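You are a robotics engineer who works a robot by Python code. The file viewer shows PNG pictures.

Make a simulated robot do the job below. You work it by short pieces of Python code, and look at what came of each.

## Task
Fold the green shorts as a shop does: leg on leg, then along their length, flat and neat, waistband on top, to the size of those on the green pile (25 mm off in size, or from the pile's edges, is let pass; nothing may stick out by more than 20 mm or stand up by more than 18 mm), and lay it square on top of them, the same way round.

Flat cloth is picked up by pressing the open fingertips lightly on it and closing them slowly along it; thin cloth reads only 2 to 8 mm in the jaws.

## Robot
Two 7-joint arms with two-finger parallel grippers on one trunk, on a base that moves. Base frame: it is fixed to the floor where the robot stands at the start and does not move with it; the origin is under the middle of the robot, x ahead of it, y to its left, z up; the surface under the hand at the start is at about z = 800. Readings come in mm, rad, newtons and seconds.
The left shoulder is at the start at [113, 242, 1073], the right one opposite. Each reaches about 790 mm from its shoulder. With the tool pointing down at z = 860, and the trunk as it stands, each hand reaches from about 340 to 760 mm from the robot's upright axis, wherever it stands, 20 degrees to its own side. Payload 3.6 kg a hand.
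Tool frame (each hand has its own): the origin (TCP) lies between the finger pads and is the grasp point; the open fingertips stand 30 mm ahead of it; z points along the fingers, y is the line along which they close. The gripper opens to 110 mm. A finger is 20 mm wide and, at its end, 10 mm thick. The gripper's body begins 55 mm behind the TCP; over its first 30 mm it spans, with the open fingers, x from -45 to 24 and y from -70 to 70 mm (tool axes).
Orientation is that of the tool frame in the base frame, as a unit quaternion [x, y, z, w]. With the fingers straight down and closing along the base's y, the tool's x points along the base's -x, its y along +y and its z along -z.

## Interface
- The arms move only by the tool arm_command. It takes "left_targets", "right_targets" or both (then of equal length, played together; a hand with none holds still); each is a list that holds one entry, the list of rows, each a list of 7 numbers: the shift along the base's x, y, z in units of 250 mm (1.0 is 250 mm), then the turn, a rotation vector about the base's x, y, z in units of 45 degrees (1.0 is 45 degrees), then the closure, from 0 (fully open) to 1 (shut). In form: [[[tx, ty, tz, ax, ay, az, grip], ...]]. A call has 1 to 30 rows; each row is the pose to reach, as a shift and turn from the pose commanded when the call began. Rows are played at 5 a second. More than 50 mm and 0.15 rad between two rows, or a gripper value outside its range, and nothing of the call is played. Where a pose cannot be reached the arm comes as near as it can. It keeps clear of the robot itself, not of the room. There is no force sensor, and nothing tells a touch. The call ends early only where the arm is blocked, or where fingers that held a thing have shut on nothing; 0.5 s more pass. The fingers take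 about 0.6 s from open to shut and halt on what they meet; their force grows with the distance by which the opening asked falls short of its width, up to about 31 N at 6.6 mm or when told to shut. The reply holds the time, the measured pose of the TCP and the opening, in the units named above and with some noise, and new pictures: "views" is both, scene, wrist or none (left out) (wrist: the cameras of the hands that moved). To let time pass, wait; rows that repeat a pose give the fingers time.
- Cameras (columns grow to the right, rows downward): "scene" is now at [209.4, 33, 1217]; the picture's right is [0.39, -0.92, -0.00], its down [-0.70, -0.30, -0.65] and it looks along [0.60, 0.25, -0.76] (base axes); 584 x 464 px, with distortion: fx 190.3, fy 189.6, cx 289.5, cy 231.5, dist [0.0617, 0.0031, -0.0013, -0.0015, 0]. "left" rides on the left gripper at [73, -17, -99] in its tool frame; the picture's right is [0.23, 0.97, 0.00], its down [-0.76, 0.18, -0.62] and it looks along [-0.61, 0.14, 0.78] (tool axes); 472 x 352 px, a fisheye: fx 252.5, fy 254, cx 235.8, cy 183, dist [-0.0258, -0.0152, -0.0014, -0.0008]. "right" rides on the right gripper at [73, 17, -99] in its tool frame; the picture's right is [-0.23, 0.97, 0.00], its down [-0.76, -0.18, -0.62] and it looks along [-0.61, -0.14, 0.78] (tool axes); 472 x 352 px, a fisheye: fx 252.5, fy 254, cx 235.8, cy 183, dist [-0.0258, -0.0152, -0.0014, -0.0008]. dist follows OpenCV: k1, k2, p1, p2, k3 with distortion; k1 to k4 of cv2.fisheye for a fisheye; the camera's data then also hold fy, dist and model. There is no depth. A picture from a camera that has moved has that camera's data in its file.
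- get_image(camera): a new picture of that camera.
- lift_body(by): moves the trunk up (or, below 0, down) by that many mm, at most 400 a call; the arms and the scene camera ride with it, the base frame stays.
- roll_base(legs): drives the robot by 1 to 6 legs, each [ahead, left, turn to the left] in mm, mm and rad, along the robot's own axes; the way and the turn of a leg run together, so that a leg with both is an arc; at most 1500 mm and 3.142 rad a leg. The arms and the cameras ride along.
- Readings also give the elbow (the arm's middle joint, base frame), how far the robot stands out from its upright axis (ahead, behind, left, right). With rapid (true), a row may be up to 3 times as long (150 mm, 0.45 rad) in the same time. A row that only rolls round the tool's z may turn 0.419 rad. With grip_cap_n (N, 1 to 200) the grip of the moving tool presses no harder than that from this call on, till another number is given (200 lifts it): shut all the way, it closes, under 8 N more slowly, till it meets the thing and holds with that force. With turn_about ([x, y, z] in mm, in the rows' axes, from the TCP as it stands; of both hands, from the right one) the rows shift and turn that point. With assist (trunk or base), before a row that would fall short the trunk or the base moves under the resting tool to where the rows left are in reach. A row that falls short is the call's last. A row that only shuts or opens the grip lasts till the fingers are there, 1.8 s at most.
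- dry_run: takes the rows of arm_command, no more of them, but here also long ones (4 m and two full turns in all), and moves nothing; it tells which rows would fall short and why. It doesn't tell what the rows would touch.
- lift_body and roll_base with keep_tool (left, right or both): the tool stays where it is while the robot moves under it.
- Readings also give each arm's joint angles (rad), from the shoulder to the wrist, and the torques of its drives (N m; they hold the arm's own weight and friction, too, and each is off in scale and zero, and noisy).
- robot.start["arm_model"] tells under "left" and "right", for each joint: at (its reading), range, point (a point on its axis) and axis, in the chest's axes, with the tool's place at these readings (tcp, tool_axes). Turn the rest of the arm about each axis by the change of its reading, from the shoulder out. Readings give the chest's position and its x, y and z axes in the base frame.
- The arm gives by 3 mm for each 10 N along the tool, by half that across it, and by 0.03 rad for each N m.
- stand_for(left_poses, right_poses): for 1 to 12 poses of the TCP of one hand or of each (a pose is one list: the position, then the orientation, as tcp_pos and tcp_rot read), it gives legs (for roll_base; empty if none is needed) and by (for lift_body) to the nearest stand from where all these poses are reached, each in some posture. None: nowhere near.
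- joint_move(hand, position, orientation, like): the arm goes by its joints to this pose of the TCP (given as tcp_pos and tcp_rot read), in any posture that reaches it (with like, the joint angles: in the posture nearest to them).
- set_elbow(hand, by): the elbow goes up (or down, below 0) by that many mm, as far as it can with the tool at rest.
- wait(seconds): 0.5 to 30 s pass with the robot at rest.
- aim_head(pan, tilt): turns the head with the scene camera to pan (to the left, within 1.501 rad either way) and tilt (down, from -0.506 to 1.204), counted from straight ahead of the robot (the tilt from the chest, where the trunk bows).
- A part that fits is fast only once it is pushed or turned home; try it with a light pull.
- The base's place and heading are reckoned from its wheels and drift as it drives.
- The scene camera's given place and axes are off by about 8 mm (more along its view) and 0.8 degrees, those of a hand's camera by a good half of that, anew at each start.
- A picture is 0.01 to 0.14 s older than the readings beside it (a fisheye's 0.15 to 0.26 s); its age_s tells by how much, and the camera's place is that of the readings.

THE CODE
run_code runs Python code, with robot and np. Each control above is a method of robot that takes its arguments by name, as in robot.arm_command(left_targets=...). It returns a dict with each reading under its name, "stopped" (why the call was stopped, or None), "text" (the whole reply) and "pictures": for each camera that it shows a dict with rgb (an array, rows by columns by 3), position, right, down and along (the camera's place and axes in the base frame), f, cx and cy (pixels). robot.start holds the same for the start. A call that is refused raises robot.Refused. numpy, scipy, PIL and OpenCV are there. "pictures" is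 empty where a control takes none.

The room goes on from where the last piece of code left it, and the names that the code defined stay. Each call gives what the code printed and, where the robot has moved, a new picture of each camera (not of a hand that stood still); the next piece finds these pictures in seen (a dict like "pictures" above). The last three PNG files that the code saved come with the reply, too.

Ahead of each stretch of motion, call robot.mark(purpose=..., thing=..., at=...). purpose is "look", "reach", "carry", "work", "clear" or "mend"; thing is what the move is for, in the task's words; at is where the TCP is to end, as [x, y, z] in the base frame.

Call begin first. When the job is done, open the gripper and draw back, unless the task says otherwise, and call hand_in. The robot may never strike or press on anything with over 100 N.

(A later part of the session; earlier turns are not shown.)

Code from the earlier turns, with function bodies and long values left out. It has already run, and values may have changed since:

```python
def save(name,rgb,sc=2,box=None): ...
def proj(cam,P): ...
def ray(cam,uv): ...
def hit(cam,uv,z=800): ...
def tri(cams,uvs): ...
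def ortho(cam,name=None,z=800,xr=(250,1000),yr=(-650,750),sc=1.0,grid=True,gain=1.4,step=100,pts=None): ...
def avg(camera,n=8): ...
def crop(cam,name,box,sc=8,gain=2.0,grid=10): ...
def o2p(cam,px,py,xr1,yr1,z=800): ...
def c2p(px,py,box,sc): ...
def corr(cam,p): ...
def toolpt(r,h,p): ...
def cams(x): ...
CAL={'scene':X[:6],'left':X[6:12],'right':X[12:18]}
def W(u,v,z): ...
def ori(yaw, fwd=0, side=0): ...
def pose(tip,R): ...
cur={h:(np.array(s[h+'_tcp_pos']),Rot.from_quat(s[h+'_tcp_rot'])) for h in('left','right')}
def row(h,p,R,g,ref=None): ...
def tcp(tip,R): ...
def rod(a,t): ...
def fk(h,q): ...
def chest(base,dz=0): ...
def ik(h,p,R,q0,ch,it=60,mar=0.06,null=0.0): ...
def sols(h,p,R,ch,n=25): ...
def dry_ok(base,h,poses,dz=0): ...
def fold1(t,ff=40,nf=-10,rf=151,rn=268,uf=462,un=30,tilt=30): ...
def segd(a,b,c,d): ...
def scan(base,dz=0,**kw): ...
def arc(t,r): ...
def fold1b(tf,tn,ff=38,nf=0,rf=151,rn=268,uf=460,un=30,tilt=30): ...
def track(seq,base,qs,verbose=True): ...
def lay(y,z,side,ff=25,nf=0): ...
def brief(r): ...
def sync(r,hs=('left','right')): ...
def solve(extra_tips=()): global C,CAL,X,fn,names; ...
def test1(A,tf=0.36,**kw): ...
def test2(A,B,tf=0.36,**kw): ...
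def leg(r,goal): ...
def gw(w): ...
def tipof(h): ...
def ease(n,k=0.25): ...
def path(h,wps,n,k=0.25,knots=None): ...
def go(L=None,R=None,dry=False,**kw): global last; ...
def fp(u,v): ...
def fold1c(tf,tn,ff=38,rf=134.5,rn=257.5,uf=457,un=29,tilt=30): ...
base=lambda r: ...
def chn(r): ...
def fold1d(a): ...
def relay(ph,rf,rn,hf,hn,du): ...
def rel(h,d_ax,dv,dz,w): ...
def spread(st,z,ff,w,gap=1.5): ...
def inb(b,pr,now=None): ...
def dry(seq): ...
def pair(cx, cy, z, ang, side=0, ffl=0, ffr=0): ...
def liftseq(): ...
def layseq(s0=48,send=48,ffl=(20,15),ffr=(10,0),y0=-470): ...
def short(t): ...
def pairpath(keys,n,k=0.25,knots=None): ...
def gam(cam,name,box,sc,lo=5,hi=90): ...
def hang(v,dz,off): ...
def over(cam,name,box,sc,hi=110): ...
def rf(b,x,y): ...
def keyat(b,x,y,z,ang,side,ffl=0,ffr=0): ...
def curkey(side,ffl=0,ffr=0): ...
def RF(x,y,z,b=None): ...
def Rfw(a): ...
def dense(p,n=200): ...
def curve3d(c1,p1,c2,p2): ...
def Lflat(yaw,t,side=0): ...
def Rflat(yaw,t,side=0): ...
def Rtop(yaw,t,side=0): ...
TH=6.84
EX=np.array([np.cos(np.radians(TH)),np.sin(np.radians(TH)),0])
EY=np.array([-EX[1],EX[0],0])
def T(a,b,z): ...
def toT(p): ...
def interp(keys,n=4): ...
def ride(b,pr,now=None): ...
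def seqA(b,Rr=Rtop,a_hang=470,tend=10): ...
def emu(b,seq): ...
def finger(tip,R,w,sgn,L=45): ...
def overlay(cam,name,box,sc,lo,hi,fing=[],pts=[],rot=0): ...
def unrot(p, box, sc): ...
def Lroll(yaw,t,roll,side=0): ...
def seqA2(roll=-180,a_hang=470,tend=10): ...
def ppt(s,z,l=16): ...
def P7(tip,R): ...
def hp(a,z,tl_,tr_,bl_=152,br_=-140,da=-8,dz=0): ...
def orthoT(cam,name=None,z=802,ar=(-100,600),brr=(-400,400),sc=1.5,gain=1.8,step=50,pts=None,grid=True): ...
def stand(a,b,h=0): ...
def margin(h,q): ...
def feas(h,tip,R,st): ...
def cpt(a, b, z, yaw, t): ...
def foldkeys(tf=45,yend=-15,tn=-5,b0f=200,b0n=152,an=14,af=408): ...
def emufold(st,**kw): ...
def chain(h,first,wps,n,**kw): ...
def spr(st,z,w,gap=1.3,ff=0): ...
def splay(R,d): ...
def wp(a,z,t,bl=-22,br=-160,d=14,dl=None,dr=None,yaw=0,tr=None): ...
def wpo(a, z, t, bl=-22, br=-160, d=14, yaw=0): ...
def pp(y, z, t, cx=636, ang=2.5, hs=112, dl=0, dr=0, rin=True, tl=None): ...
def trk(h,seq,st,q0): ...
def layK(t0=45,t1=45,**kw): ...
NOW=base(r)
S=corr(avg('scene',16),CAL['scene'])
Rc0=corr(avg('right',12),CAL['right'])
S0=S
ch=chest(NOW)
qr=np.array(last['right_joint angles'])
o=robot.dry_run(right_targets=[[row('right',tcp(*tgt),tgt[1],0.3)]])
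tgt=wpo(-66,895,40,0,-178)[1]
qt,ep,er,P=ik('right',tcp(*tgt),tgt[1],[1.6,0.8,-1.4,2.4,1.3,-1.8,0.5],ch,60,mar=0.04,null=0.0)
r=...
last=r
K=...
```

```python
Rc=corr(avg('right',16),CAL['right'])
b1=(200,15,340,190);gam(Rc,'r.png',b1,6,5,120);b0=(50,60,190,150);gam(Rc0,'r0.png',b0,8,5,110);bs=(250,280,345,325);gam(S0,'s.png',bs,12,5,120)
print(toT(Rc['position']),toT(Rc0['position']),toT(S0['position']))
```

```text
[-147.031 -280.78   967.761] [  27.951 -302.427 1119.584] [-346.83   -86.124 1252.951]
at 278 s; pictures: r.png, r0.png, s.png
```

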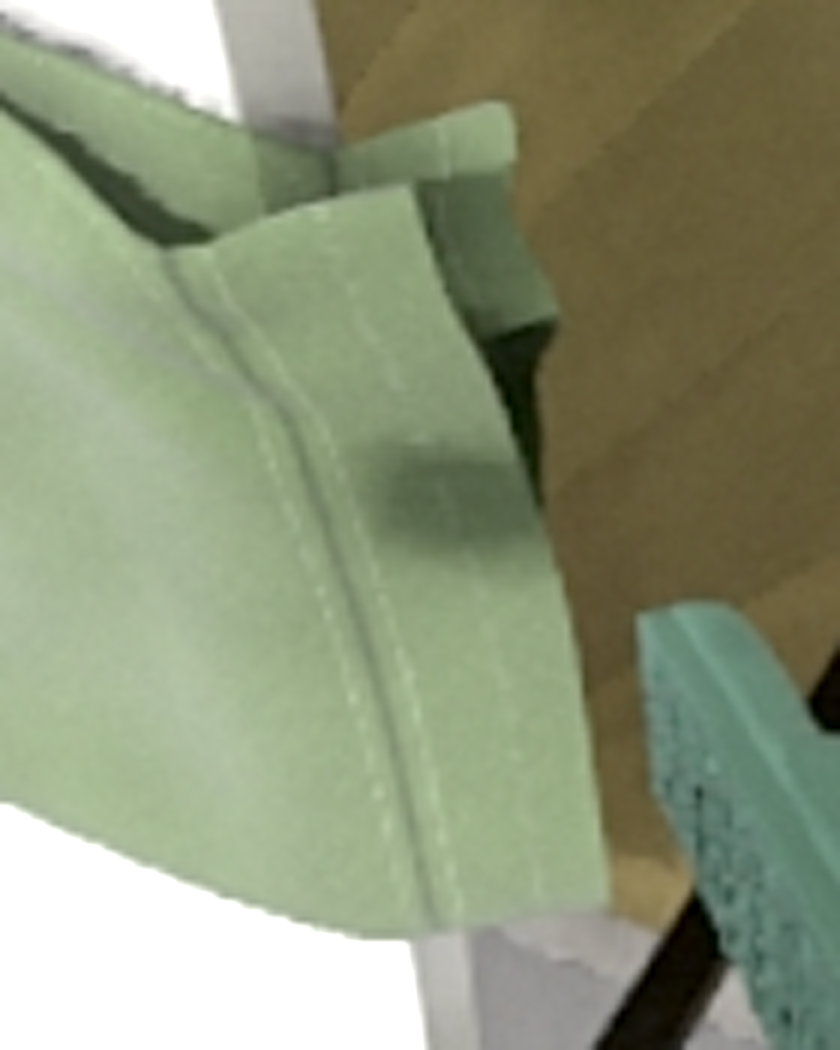

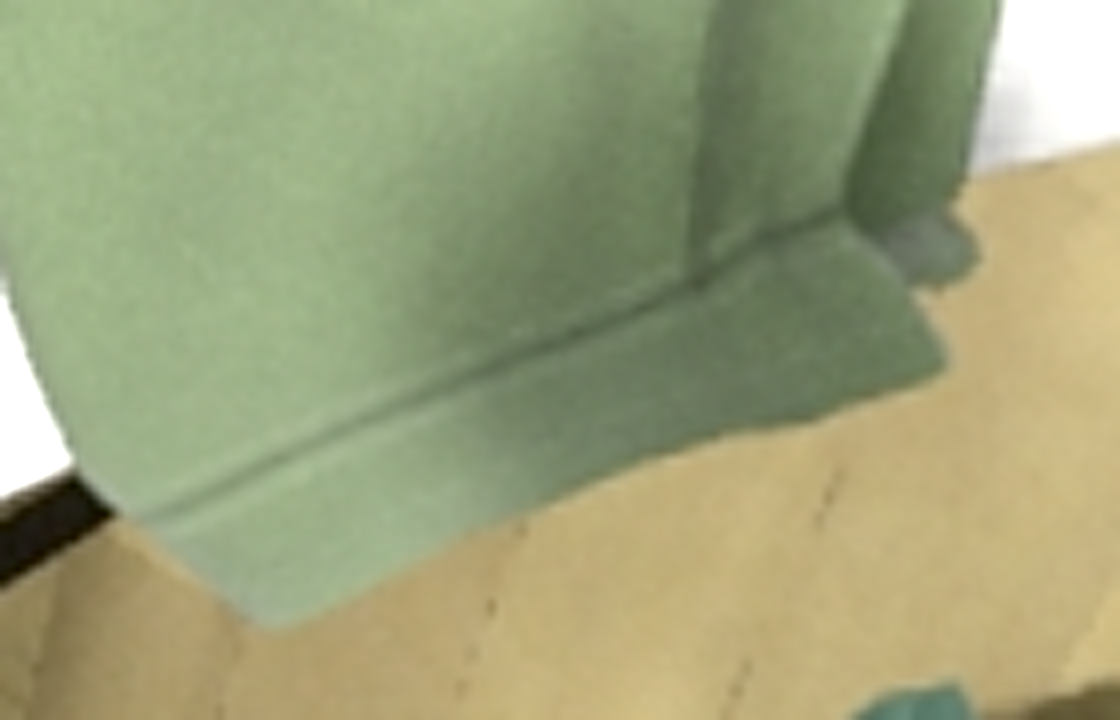

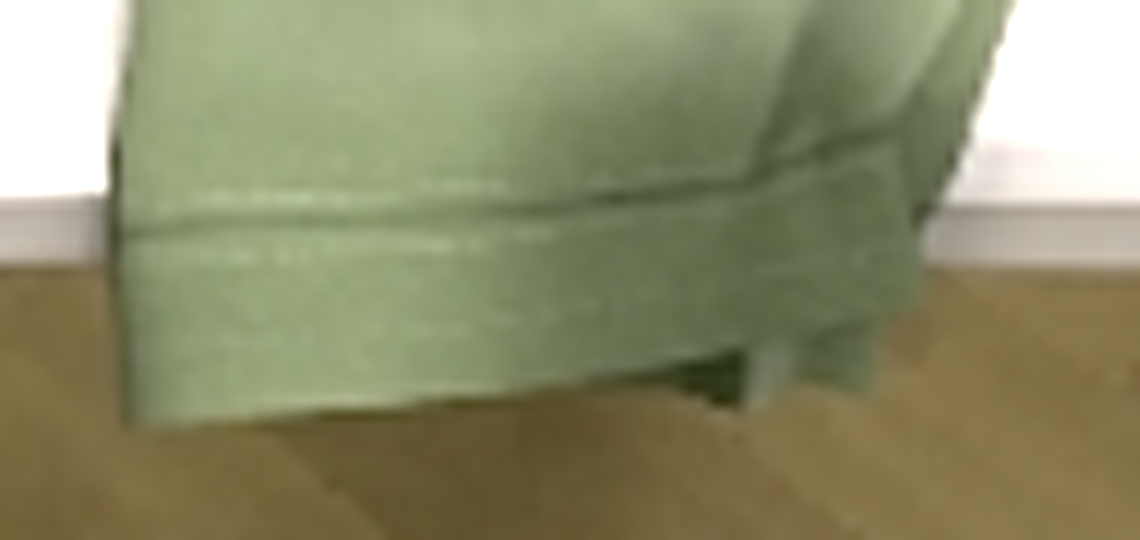

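```python
pts={'A corner':((412,187),(945,368),(918,293)),'centre end':((610,903),(275,630),(135,428)),'A seam/side':((165,252),(842,212),(900,128)),'seam centre':((435,922),(150,522),(122,236)),'B corner':((507,102),(978,250),(878,385)),'B ridge':((557,320),None,(745,412))}
for k,(p1,p0,ps) in pts.items():
    cams=[Rc,S0]+([Rc0] if p0 else []);uv=[c2p(*p1,b1,6),c2p(*ps,bs,12)]+([c2p(*p0,b0,8)] if p0 else [])
    p,e=tri(cams,uv);o=[toT(p).round(1),np.round(e,1)]
    if p0: p,e=tri([Rc,Rc0],[uv[0],uv[2]]);o+=[toT(p).round(1),np.round(e,1)]
    print(k,*o)
print('table top edge, right cam',toT(hit(Rc,[c2p(*p,b1,6) for p in[(213,0),(236,110),(410,945),(427,1045)]],798)).round(1).tolist())
print('table top edge, right cam 0',toT(hit(Rc0,[c2p(*p,b0,8) for p in[(972,178),(1118,145),(5,497),(70,468)]],798)).round(1).tolist())
print('table top edge, scene',toT(hit(S0,[c2p(*p,bs,12) for p in[(20,200),(1100,207)]],800)).round(1).tolist())
for p in[(315,0),(332,110),(470,945)]:
    d=ray(Rc,[c2p(*p,b1,6)])[0];o=toT(Rc['position']);dd=np.array([d@EX,d@EY,d[2]]);print('lower edge',(o+dd*(0-o[0])/dd[0]).round(1))
```

```text
A corner [ -25.2 -190.4  793.4] [4.1 4.3 2.4] [ -27.  -191.7  792.6] [2.5 2.5]
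centre end [-41.6 -13.6 771.9] [3.9 4.1 4.5] [-43.3 -22.6 778. ] [2.4 2.4]
A seam/side [   6.1 -187.4  814. ] [2.4 1.9 1.6] [   5.4 -187.6  813. ] [1.8 1.8]
seam centre [ -6.2  -7.8 792.2] [4.9 4.  4.8] [ -8.7 -16.7 797.6] [3.4 3.4]
B corner [ -13.5 -186.2  742.6] [3.7 2.8 2.1] [ -14.4 -186.   739.9] [2.6 2.6]
B ridge [ -25.2 -150.9  752.9] [0.9 0.9]
table top edge, right cam [[-3.2, -226.7, 798.0], [-2.4, -208.0, 798.0], [-0.8, -9.8, 798.0], [-0.3, 30.6, 798.0]]
table top edge, right cam 0 [[3.9, -203.4, 798.0], [3.6, -228.4, 798.0], [7.2, 27.5, 798.0], [7.0, 4.8, 798.0]]
table top edge, scene [[0.9, 19.6, 800.0], [-2.7, -233.1, 800.0]]
lower edge [   0.  -217.5  769.8]
lower edge [   0.  -197.6  771.7]
lower edge [  0.   17.2 774.1]
at 278 s; pictures: none, as the robot has not moved
```

```python
def Lw(t,d=14): return splay(Lflat(TH,t),d)
def Rw(t,d=14): return splay(Rflat(TH,t),d)
Lp=path('left',[(T(-52,130,895),Lw(36,16),gw(66)),(T(-78,20,838),Lw(55),gw(66)),(T(-82,-10,795),Lw(80),gw(66)),(T(-74,-12,785),Lw(98),gw(66))],20,knots=[0.27,0.58,0.82,1])
if go(Lp,None,dry=True):
    robot.mark(purpose='reach',thing='green shorts: doubled waistband at the centre fold',at=tcp(*Lp[-1][:2]).round().tolist())
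    r=go(Lp,None);print(r['left_joint angles'],toT(r['left_elbow']))
    Lc=corr(avg('left',20),CAL['left']);bl=(110,0,370,240)
    F=[(finger(T(-12,-27,785),Lw(98),66,s),(0,0,255)) for s in(1,-1)]
    overlay(Lc,'l.png',bl,4,2,90,F,[T(0,b,z) for b in(40,20,0,-200,-250) for z in(800,773)],1)
```

```text
left max step 29 mm 0.116 rad
every row is in reach
left err [ 0.  -0.2 -0.2] rot err [-0.001  0.001 -0.003] w 65.9 tau [9.83, 1.04, 3.33, 7.24, -1.0, -0.79, -0.07]
stopped: None t 282.7 chest [-152.9, 62.4, 1080.3]
[0.749, 0.616, -1.578, 1.976, -0.848, -1.496, 0.646] [-326.591  317.053  835.1  ]
at 283 s; pictures: scene, left, l.png
```

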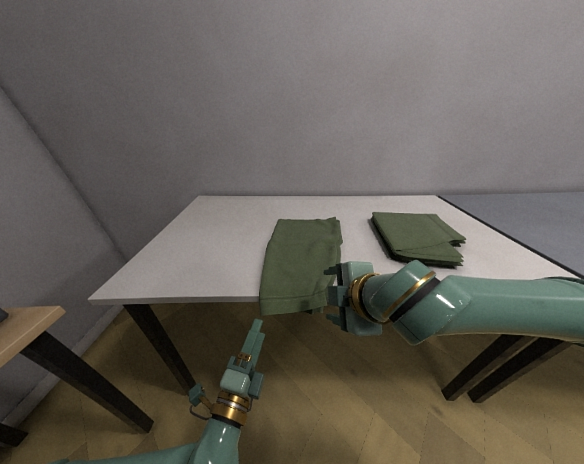

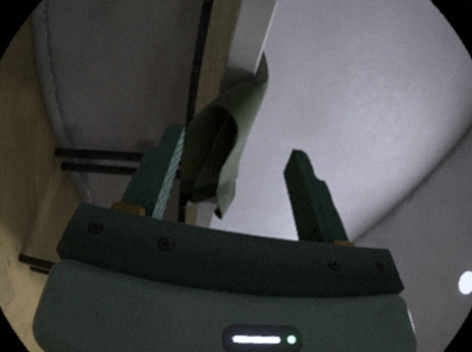

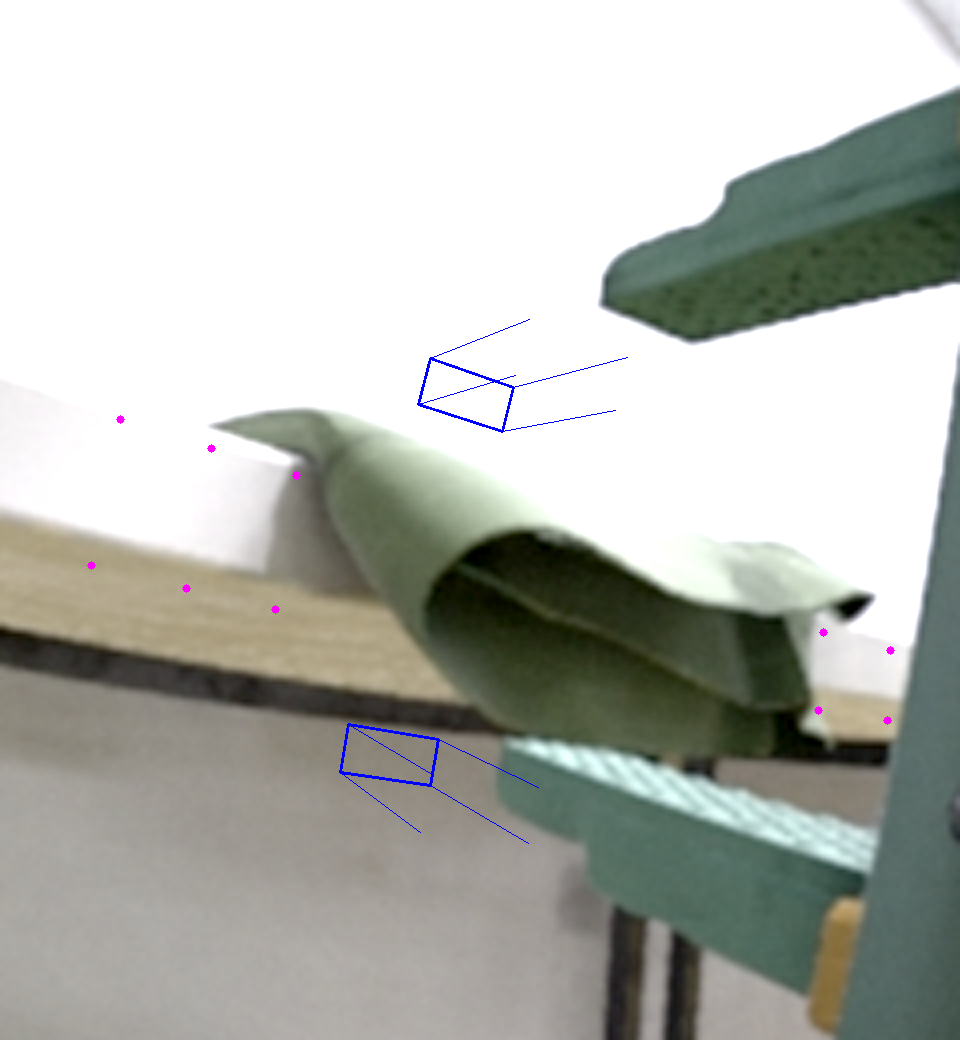

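```python
S=corr(avg('scene',16),CAL['scene']);Rc=corr(avg('right',10),CAL['right'])
F=[(finger(tipof('left'),cur['left'][1],66,s),(255,0,0)) for s in(1,-1)]+[(finger(tipof('right'),cur['right'][1],81,s),(0,0,255)) for s in(1,-1)]
overlay(S,'s.png',(235,255,355,365),9,5,130,F,[T(-1,b,800) for b in(40,20,-220)]);overlay(Rc,'r.png',(200,90,400,250),5,5,130,F,[T(-1,b,798) for b in(40,20)])
def rayT(cam,uv): d=ray(cam,[uv])[0];return toT(cam['position']),np.array([d@EX,d@EY,d[2]])
def unrot(p,box,sc): W_=(box[2]-box[0])*sc;return c2p(W_-1-p[1],p[0],box,sc)
for nm,p in(('top edge',(100,410)),('top edge',(280,461)),('top edge',(870,637)),('low edge',(100,535)),('low edge',(250,572)),('low edge',(870,693))):
    o,d=rayT(Lc,unrot(p,bl,4));print(nm,(o+d*(-3-o[0])/d[0]).round(1))
for nm,p in(('A top',(530,528)),('loop',(470,548)),('loop left',(425,615)),('B',(445,675)),('B',(490,722)),('B',(650,750)),('B',(770,753)),('inner',(455,567)),('inner',(550,610)),('inner',(740,705)),('A',(690,597))):
    o,d=rayT(Lc,unrot(p,bl,4));print(nm,[(o+d*(a-o[0])/d[0]).round().tolist() for a in(-45,-35,-25,-15)])
```

```text
top edge [ -3.   45.5 799.5]
top edge [ -3.    6.  800.7]
top edge [  -3.  -227.   801.6]
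low edge [ -3.   40.3 778. ]
low edge [ -3.    8.4 778.2]
low edge [  -3.  -229.4  781.3]
A top [[-45.0, -25.0, 791.0], [-35.0, -34.0, 794.0], [-25.0, -42.0, 797.0], [-15.0, -51.0, 800.0]]
loop [[-45.0, -12.0, 785.0], [-35.0, -20.0, 787.0], [-25.0, -27.0, 789.0], [-15.0, -35.0, 792.0]]
loop left [[-45.0, -4.0, 772.0], [-35.0, -12.0, 773.0], [-25.0, -19.0, 775.0], [-15.0, -26.0, 776.0]]
B [[-45.0, -10.0, 763.0], [-35.0, -17.0, 763.0], [-25.0, -25.0, 764.0], [-15.0, -33.0, 765.0]]
B [[-45.0, -21.0, 756.0], [-35.0, -29.0, 756.0], [-25.0, -37.0, 756.0], [-15.0, -46.0, 757.0]]
B [[-45.0, -63.0, 754.0], [-35.0, -75.0, 754.0], [-25.0, -86.0, 754.0], [-15.0, -98.0, 754.0]]
B [[-45.0, -106.0, 756.0], [-35.0, -121.0, 756.0], [-25.0, -135.0, 756.0], [-15.0, -150.0, 756.0]]
inner [[-45.0, -9.0, 781.0], [-35.0, -17.0, 783.0], [-25.0, -24.0, 785.0], [-15.0, -32.0, 787.0]]
inner [[-45.0, -32.0, 778.0], [-35.0, -41.0, 779.0], [-25.0, -51.0, 781.0], [-15.0, -60.0, 783.0]]
inner [[-45.0, -92.0, 766.0], [-35.0, -106.0, 767.0], [-25.0, -120.0, 768.0], [-15.0, -134.0, 769.0]]
A [[-45.0, -72.0, 787.0], [-35.0, -84.0, 790.0], [-25.0, -96.0, 792.0], [-15.0, -108.0, 795.0]]
at 283 s; pictures: s.png, r.png
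```

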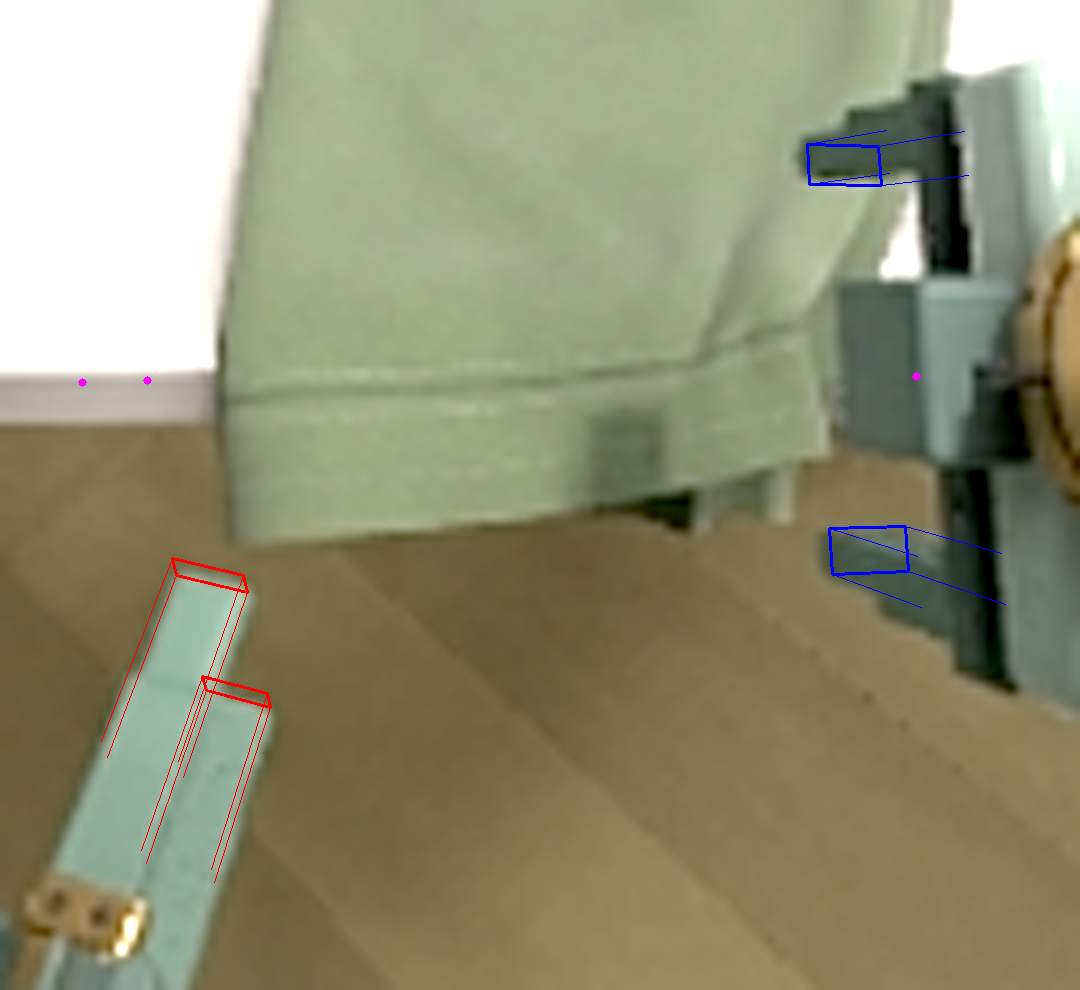

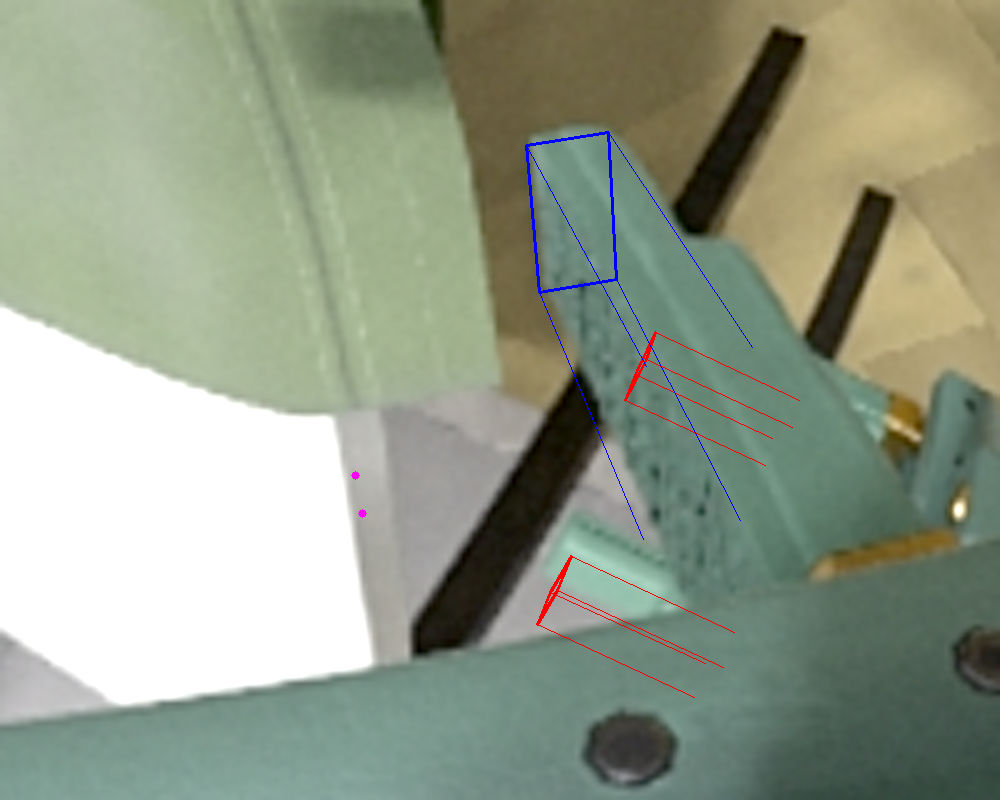

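```python
def scoop(a,z,sg,w,b,Rf):   # lower finger's inner tip at (a,b,z); sg: upward slope in degrees
    u=-np.sin(np.radians(sg))*EX+np.array([0,0,np.cos(np.radians(sg))]);return (T(a,b,z)+u*max(w,7)/2,Rf(90+sg),gw(w))
W1=[scoop(-52,741,18,70,-13,Lw),scoop(-20,750,21,70,-19,Lw),scoop(5,760,22,70,-24,Lw)]
W2=[scoop(2,769,22,63,-24,Lw),scoop(-8,778,20,53,-24,Lw),scoop(-14,790,15,39,-24,Lw),scoop(-14,800,7,26,-24,Lw),scoop(-11,804,0,12,-24,Lw)]
Lp=path('left',W1,8);Lp=chain('left',Lp,W2,10)+[scoop(-11,804,0,0,-24,Lw)]*2
if go(Lp,None,dry=True):
    robot.mark(purpose='reach',thing='green shorts: doubled waistband at the centre fold',at=tcp(*Lp[-1][:2]).round().tolist())
    r=go(Lp,None);print(r['left_joint angles'],toT(r['left_elbow']))
    Lc=corr(avg('left',20),CAL['left']);bl=(110,20,370,260);overlay(Lc,'l.png',bl,4,2,100,[],[],1)
    Rc=corr(avg('right',16),CAL['right']);gam(Rc,'r.png',(200,15,360,200),6,5,120)
```

```text
left max step 16 mm 0.085 rad
every row is in reach
left err [ 0.7  0.2 -0.1] rot err [-0.003  0.001 -0.004] w 6.7 tau [11.47, 0.44, 4.18, 6.39, -1.08, -0.55, 0.01]
stopped: None t 286.8 chest [-152.8, 62.5, 1079.9]
[0.89, 0.586, -1.477, 1.997, -0.539, -1.368, 0.475] [-289.239  308.544  853.1  ]
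at 287 s; pictures: scene, left, l.png, r.png
```

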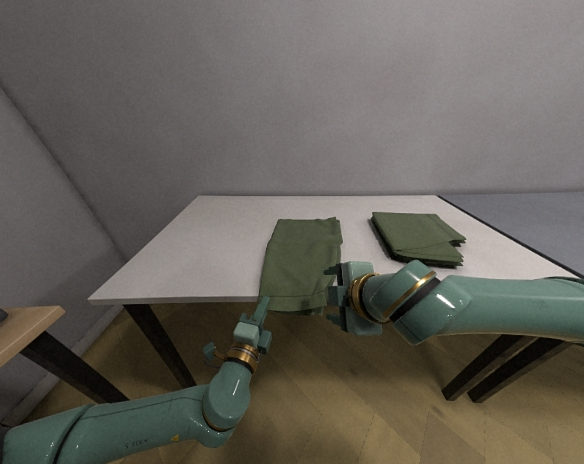

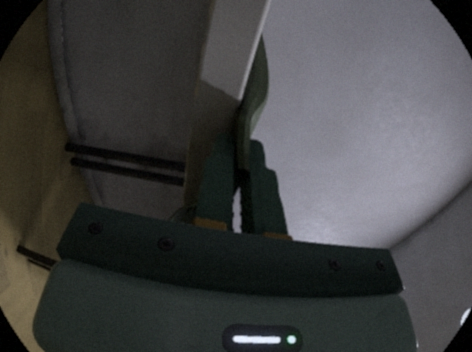

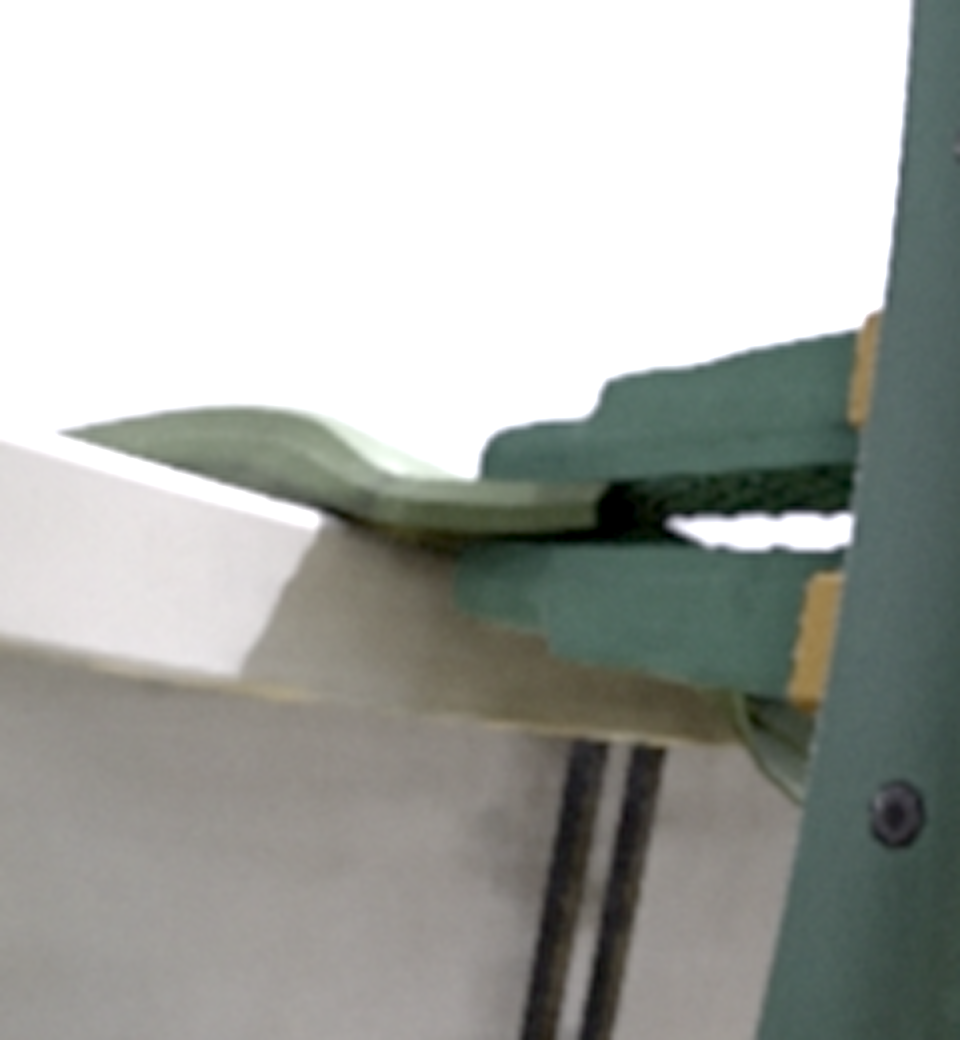

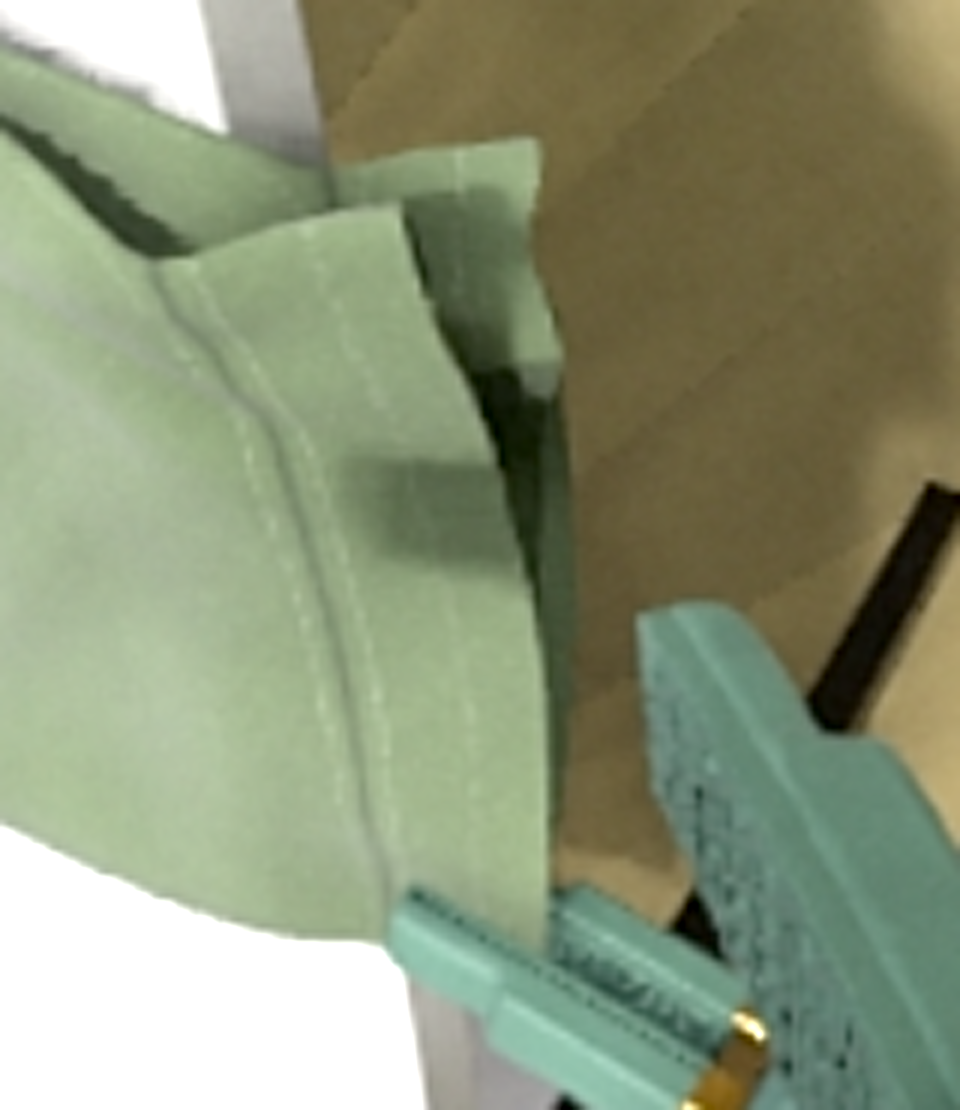

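```python
Rp=path('right',[(T(-84,-176,835),Rw(52),gw(80)),(T(-90,-175,795),Rw(75),gw(82)),scoop(-66,735,14,84,-173,Rw)],16,knots=[0.3,0.62,1])
if go(None,Rp,dry=True):
    robot.mark(purpose='reach',thing='green shorts: doubled waistband at its corner',at=tcp(*Rp[-1][:2]).round().tolist())
    r=go(None,Rp);print(r['right_joint angles'],toT(r['right_elbow']))
    Rc1=Rc;Rc=corr(avg('right',16),CAL['right']);br=(120,10,380,250);overlay(Rc,'r.png',br,4,3,110,[],[T(0,b,z) for b in(-260,-230,30) for z in(800,777)],3)
```

```text
right max step 17 mm 0.101 rad
every row is in reach
right err [-0.   0.1  0.1] rot err [-0.002  0.003  0.005] w 84.2 tau [7.9, -0.46, 2.8, 3.98, -0.79, -0.9, 0.02]
stopped: None t 290.4 chest [-153.0, 62.5, 1080.4]
[1.005, 0.607, -1.941, 1.887, -0.714, -1.845, 0.979] [-275.972 -478.438  868.1  ]
at 290 s; pictures: scene, right, r.png
```

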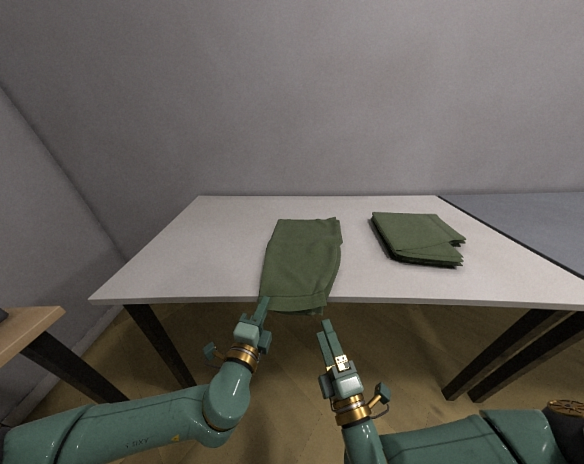

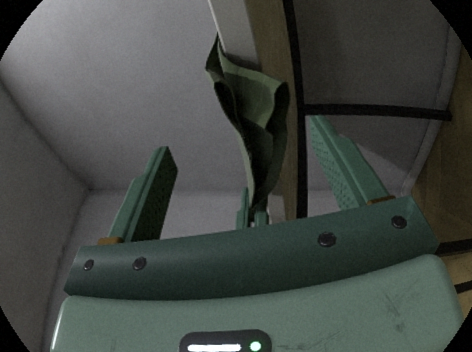

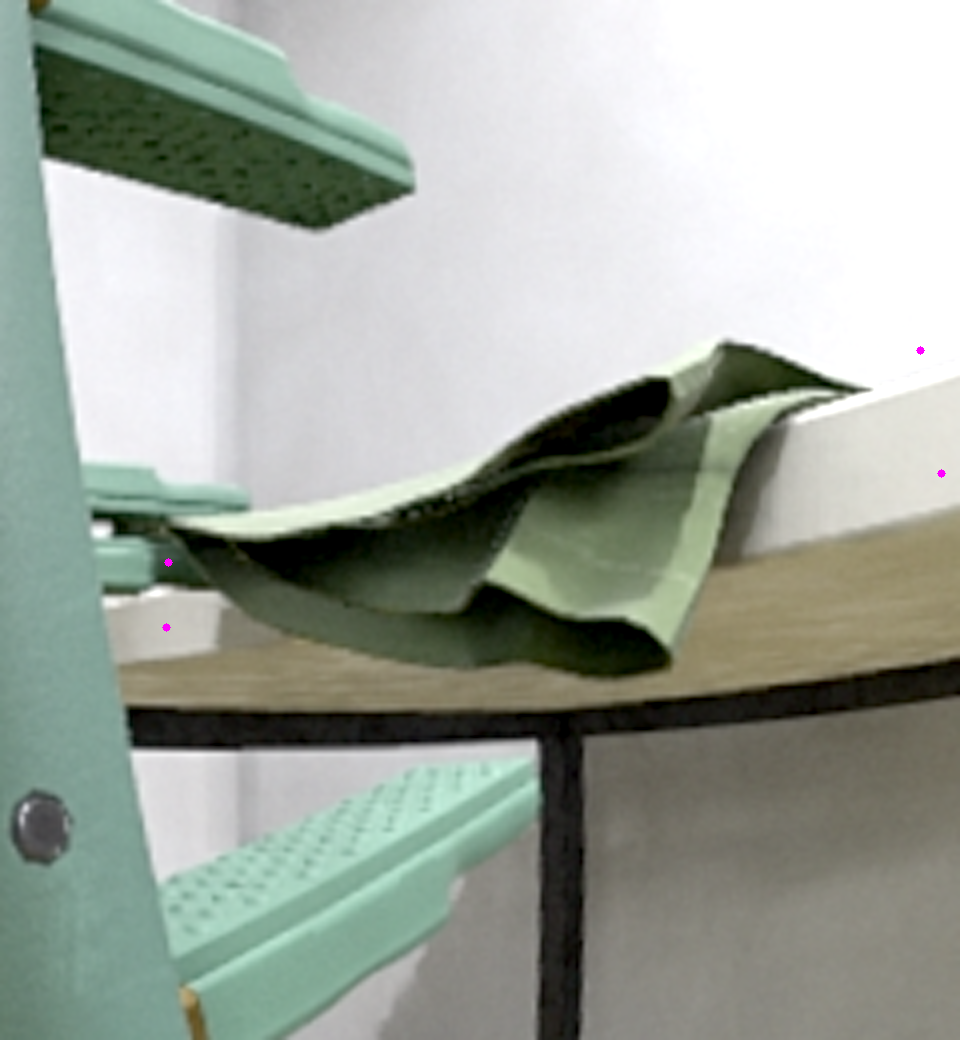

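```python
def unrot3(p,box,sc): H_=(box[3]-box[1])*sc;return c2p(p[1],H_-1-p[0],box,sc)
b1=(200,15,360,200)
for nm,p,p1 in(('B corner',(672,658),(540,140)),('B ridge',(490,583),(560,365)),('A corner',(668,380),(403,206)),('A seam/side',(724,343),(152,260))):
    q,e=tri([Rc,Rc1],[unrot3(p,br,4),c2p(*p1,b1,6)]);print(nm,toT(q).round(1),np.round(e,1))
for nm,p in(('top edge',(810,419)),('top edge',(950,378)),('low edge',(750,557)),('low edge',(950,508)),('low edge',(130,662))):
    o,d=rayT(Rc,unrot3(p,br,4));print(nm,(o+d*(-3-o[0])/d[0]).round(1))
for p in((600,677),(520,660),(450,665),(330,645),(250,615)):
    o,d=rayT(Rc,unrot3(p,br,4));print('B back',[(o+d*(a-o[0])/d[0]).round().tolist() for a in(-45,-35,-25)])
print('table edge from the earlier view at z 794',toT(hit(Rc1,[c2p(*p,b1,6) for p in[(200,0),(225,125)]],794)).round(1).tolist())
```

```text
B corner [ -25.3 -185.1  749.4] [0.6 0.6]
B ridge [ -33.5 -149.9  766.7] [0.4 0.4]
A corner [ -28.6 -191.7  797.3] [1.7 1.7]
A seam/side [   5.2 -187.5  815.7] [2. 2.]
top edge [  -3.  -206.   792.3]
top edge [  -3.  -235.9  792.5]
low edge [  -3.  -189.8  768.8]
low edge [  -3.  -231.9  770. ]
low edge [ -3.   49.  765.4]
B back [[-45.0, -183.0, 746.0], [-35.0, -176.0, 747.0], [-25.0, -168.0, 748.0]]
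B back [[-45.0, -166.0, 750.0], [-35.0, -158.0, 751.0], [-25.0, -149.0, 752.0]]
B back [[-45.0, -150.0, 751.0], [-35.0, -140.0, 752.0], [-25.0, -130.0, 753.0]]
B back [[-45.0, -116.0, 757.0], [-35.0, -103.0, 759.0], [-25.0, -91.0, 760.0]]
B back [[-45.0, -87.0, 766.0], [-35.0, -72.0, 768.0], [-25.0, -58.0, 771.0]]
table edge from the earlier view at z 794 [[3.0, -225.3, 794.0], [4.4, -203.4, 794.0]]
at 290 s; pictures: none, as the robot has not moved
```

```python
W1=[scoop(-25,740,21,82,-171,Rw),scoop(5,751,22,80,-166,Rw)]
W2=[scoop(2,759,22,72,-166,Rw),scoop(-8,768,20,62,-166,Rw),scoop(-15,781,15,47,-166,Rw),scoop(-14,792,7,32,-166,Rw),scoop(-7,797,0,14,-166,Rw)]
Rp=path('right',W1,7);Rp=chain('right',Rp,W2,10)+[scoop(-7,798.5,0,0,-166,Rw)]*2
if go(None,Rp,dry=True):
    robot.mark(purpose='reach',thing='green shorts: doubled waistband at its corner',at=tcp(*Rp[-1][:2]).round().tolist())
    r=go(None,Rp);print(r['right_joint angles'],toT(r['right_elbow']))
    Rc=corr(avg('right',16),CAL['right']);overlay(Rc,'r.png',(120,10,380,250),4,3,110,[],[],3)
    S=corr(avg('scene',16),CAL['scene']);orthoT(S,'o.png',z=805,ar=(-120,500),brr=(-400,100),sc=1.8,gain=2)
```

```text
right max step 13 mm 0.085 rad
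every row is in reach
right err [ 0.1 -0.1  0.7] rot err [0.    0.003 0.001] w 6.3 tau [9.71, -0.12, 4.17, 3.69, -0.78, -0.8, 0.08]
stopped: None t 294.7 chest [-153.0, 62.4, 1080.3]
[1.21, 0.641, -1.859, 2.009, -0.37, -1.604, 0.805] [-239.624 -486.927  912.9  ]
at 295 s; pictures: scene, right, r.png, o.png
```

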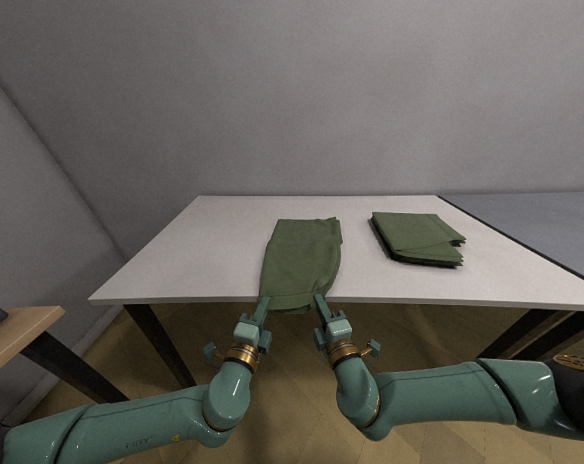

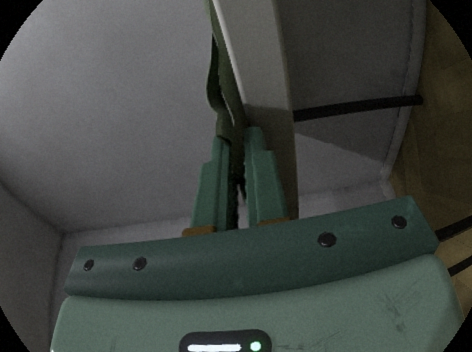

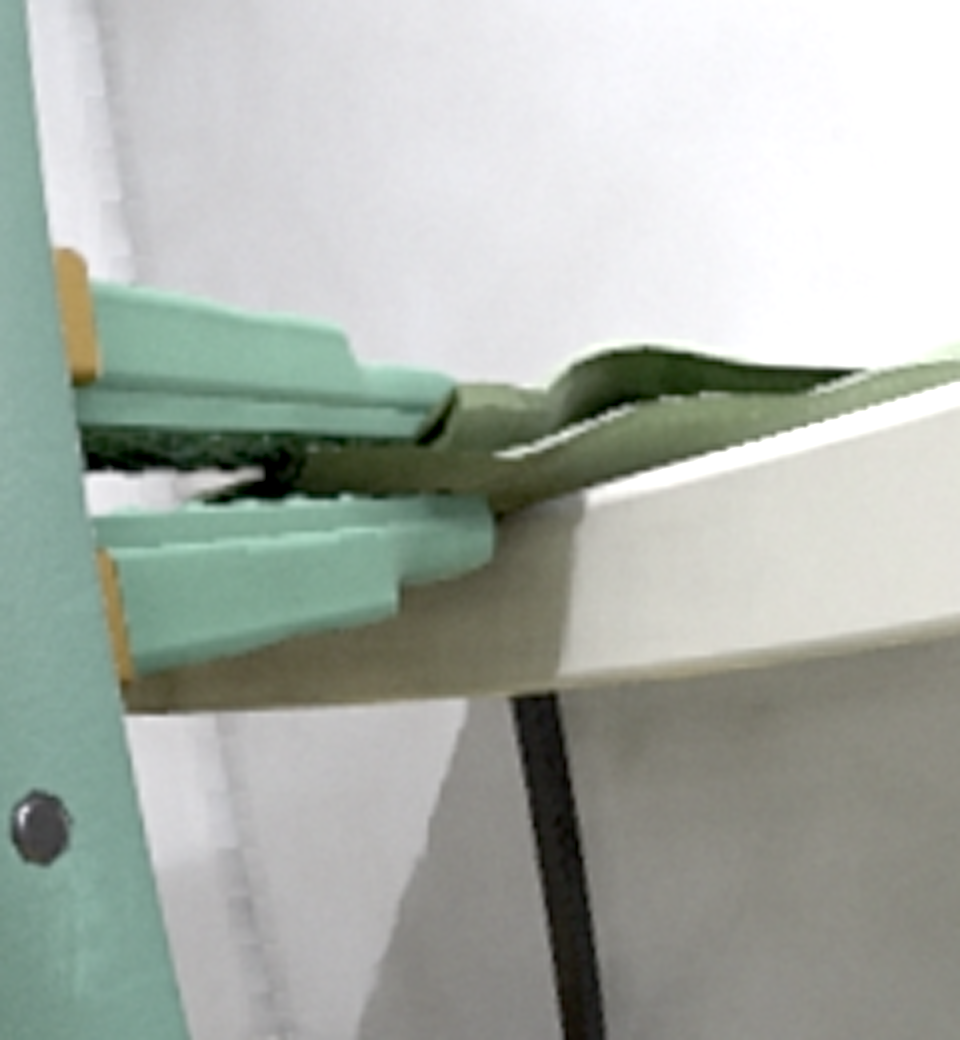

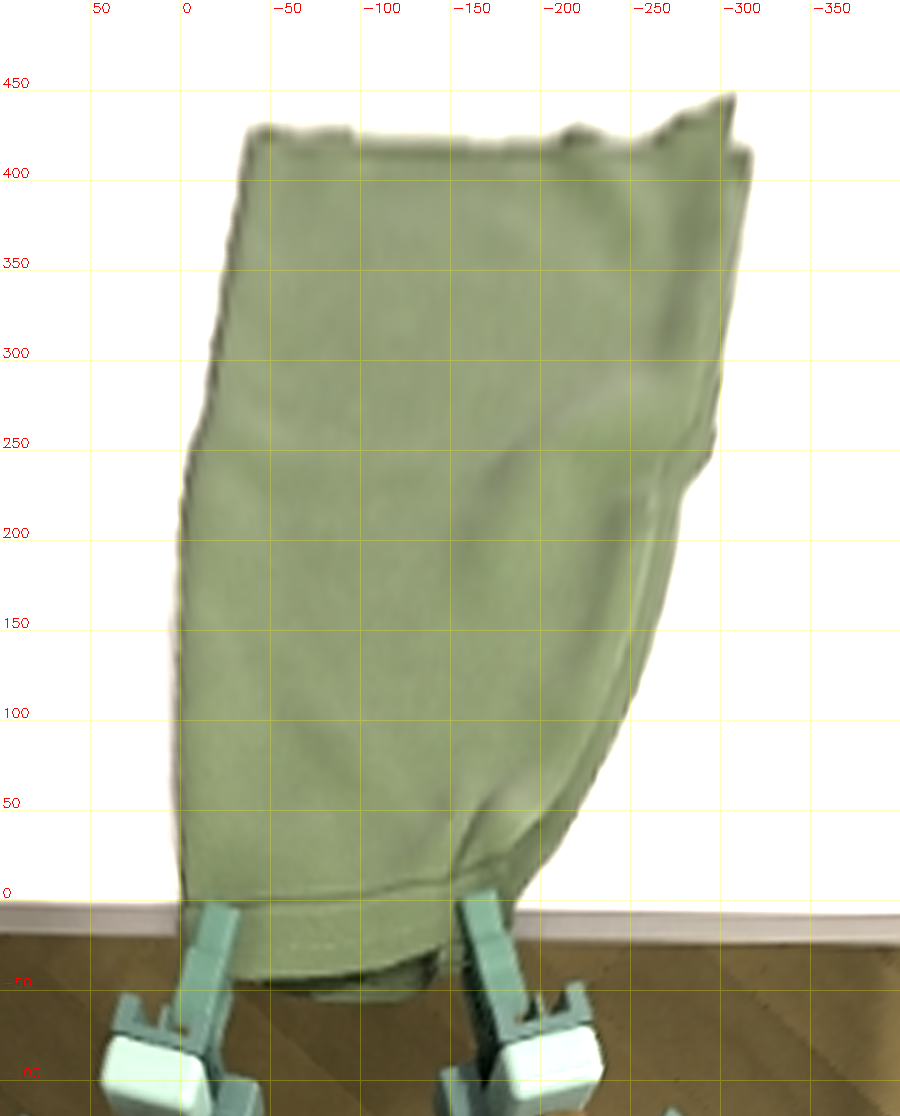

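```python
def wq(a,z,t,bl=-22,br=-168,dz=-5,da=4): return [(T(a,bl,z),Lw(t)),(T(a+da,br,z+dz),Rw(t))]
def both(K,n,g=1.0,**kw): return path('left',[k[0]+(g,) for k in K],n,**kw),path('right',[k[1]+(g,) for k in K],n,**kw)
K=[wq(-24,838,68),wq(-58,880,42),wq(-112,930,18),wq(-170,975,3)]
Lp,Rp=both(K,19,knots=[0.25,0.53,0.8,1])
if go(Lp,Rp,dry=True):
    robot.mark(purpose='work',thing='green shorts: fold along their length',at=tcp(*Rp[-1][:2]).round().tolist())
    r=go(Lp,Rp);print(r['left_joint angles'],r['right_joint angles'])
    S=corr(avg('scene',16),CAL['scene']);orthoT(S,'o.png',z=805,ar=(-120,300),brr=(-400,100),sc=2,gain=2)
    Lc=corr(avg('left',12),CAL['left']);Rc=corr(avg('right',10),CAL['right']);gam(Lc,'l.png',(0,0,472,300),2.2,3,110);gam(Rc,'r.png',(0,0,472,300),2.2,3,120)
```

```text
left max step 20 mm 0.104 rad
right max step 20 mm 0.104 rad
every row is in reach
left err [ 0.4 -0.2 -0.5] rot err [ 0.001  0.003 -0.001] w 6.5 tau [15.55, -0.01, 5.3, -1.17, -0.02, 0.01, -0.08]
right err [0.4 0.3 0. ] rot err [0.001 0.002 0.003] w 6.1 tau [10.88, -1.8, 4.87, -2.19, 0.16, -0.01, 0.11]
stopped: None t 299.4 chest [-152.5, 62.5, 1079.6]
[1.724, 0.504, -1.03, 2.213, 2.505, -2.232, 0.923] [2.054, 0.712, -1.4, 2.248, 2.395, -1.759, 0.538]
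at 300 s; pictures: scene, right, left, o.png, l.png, r.png
```

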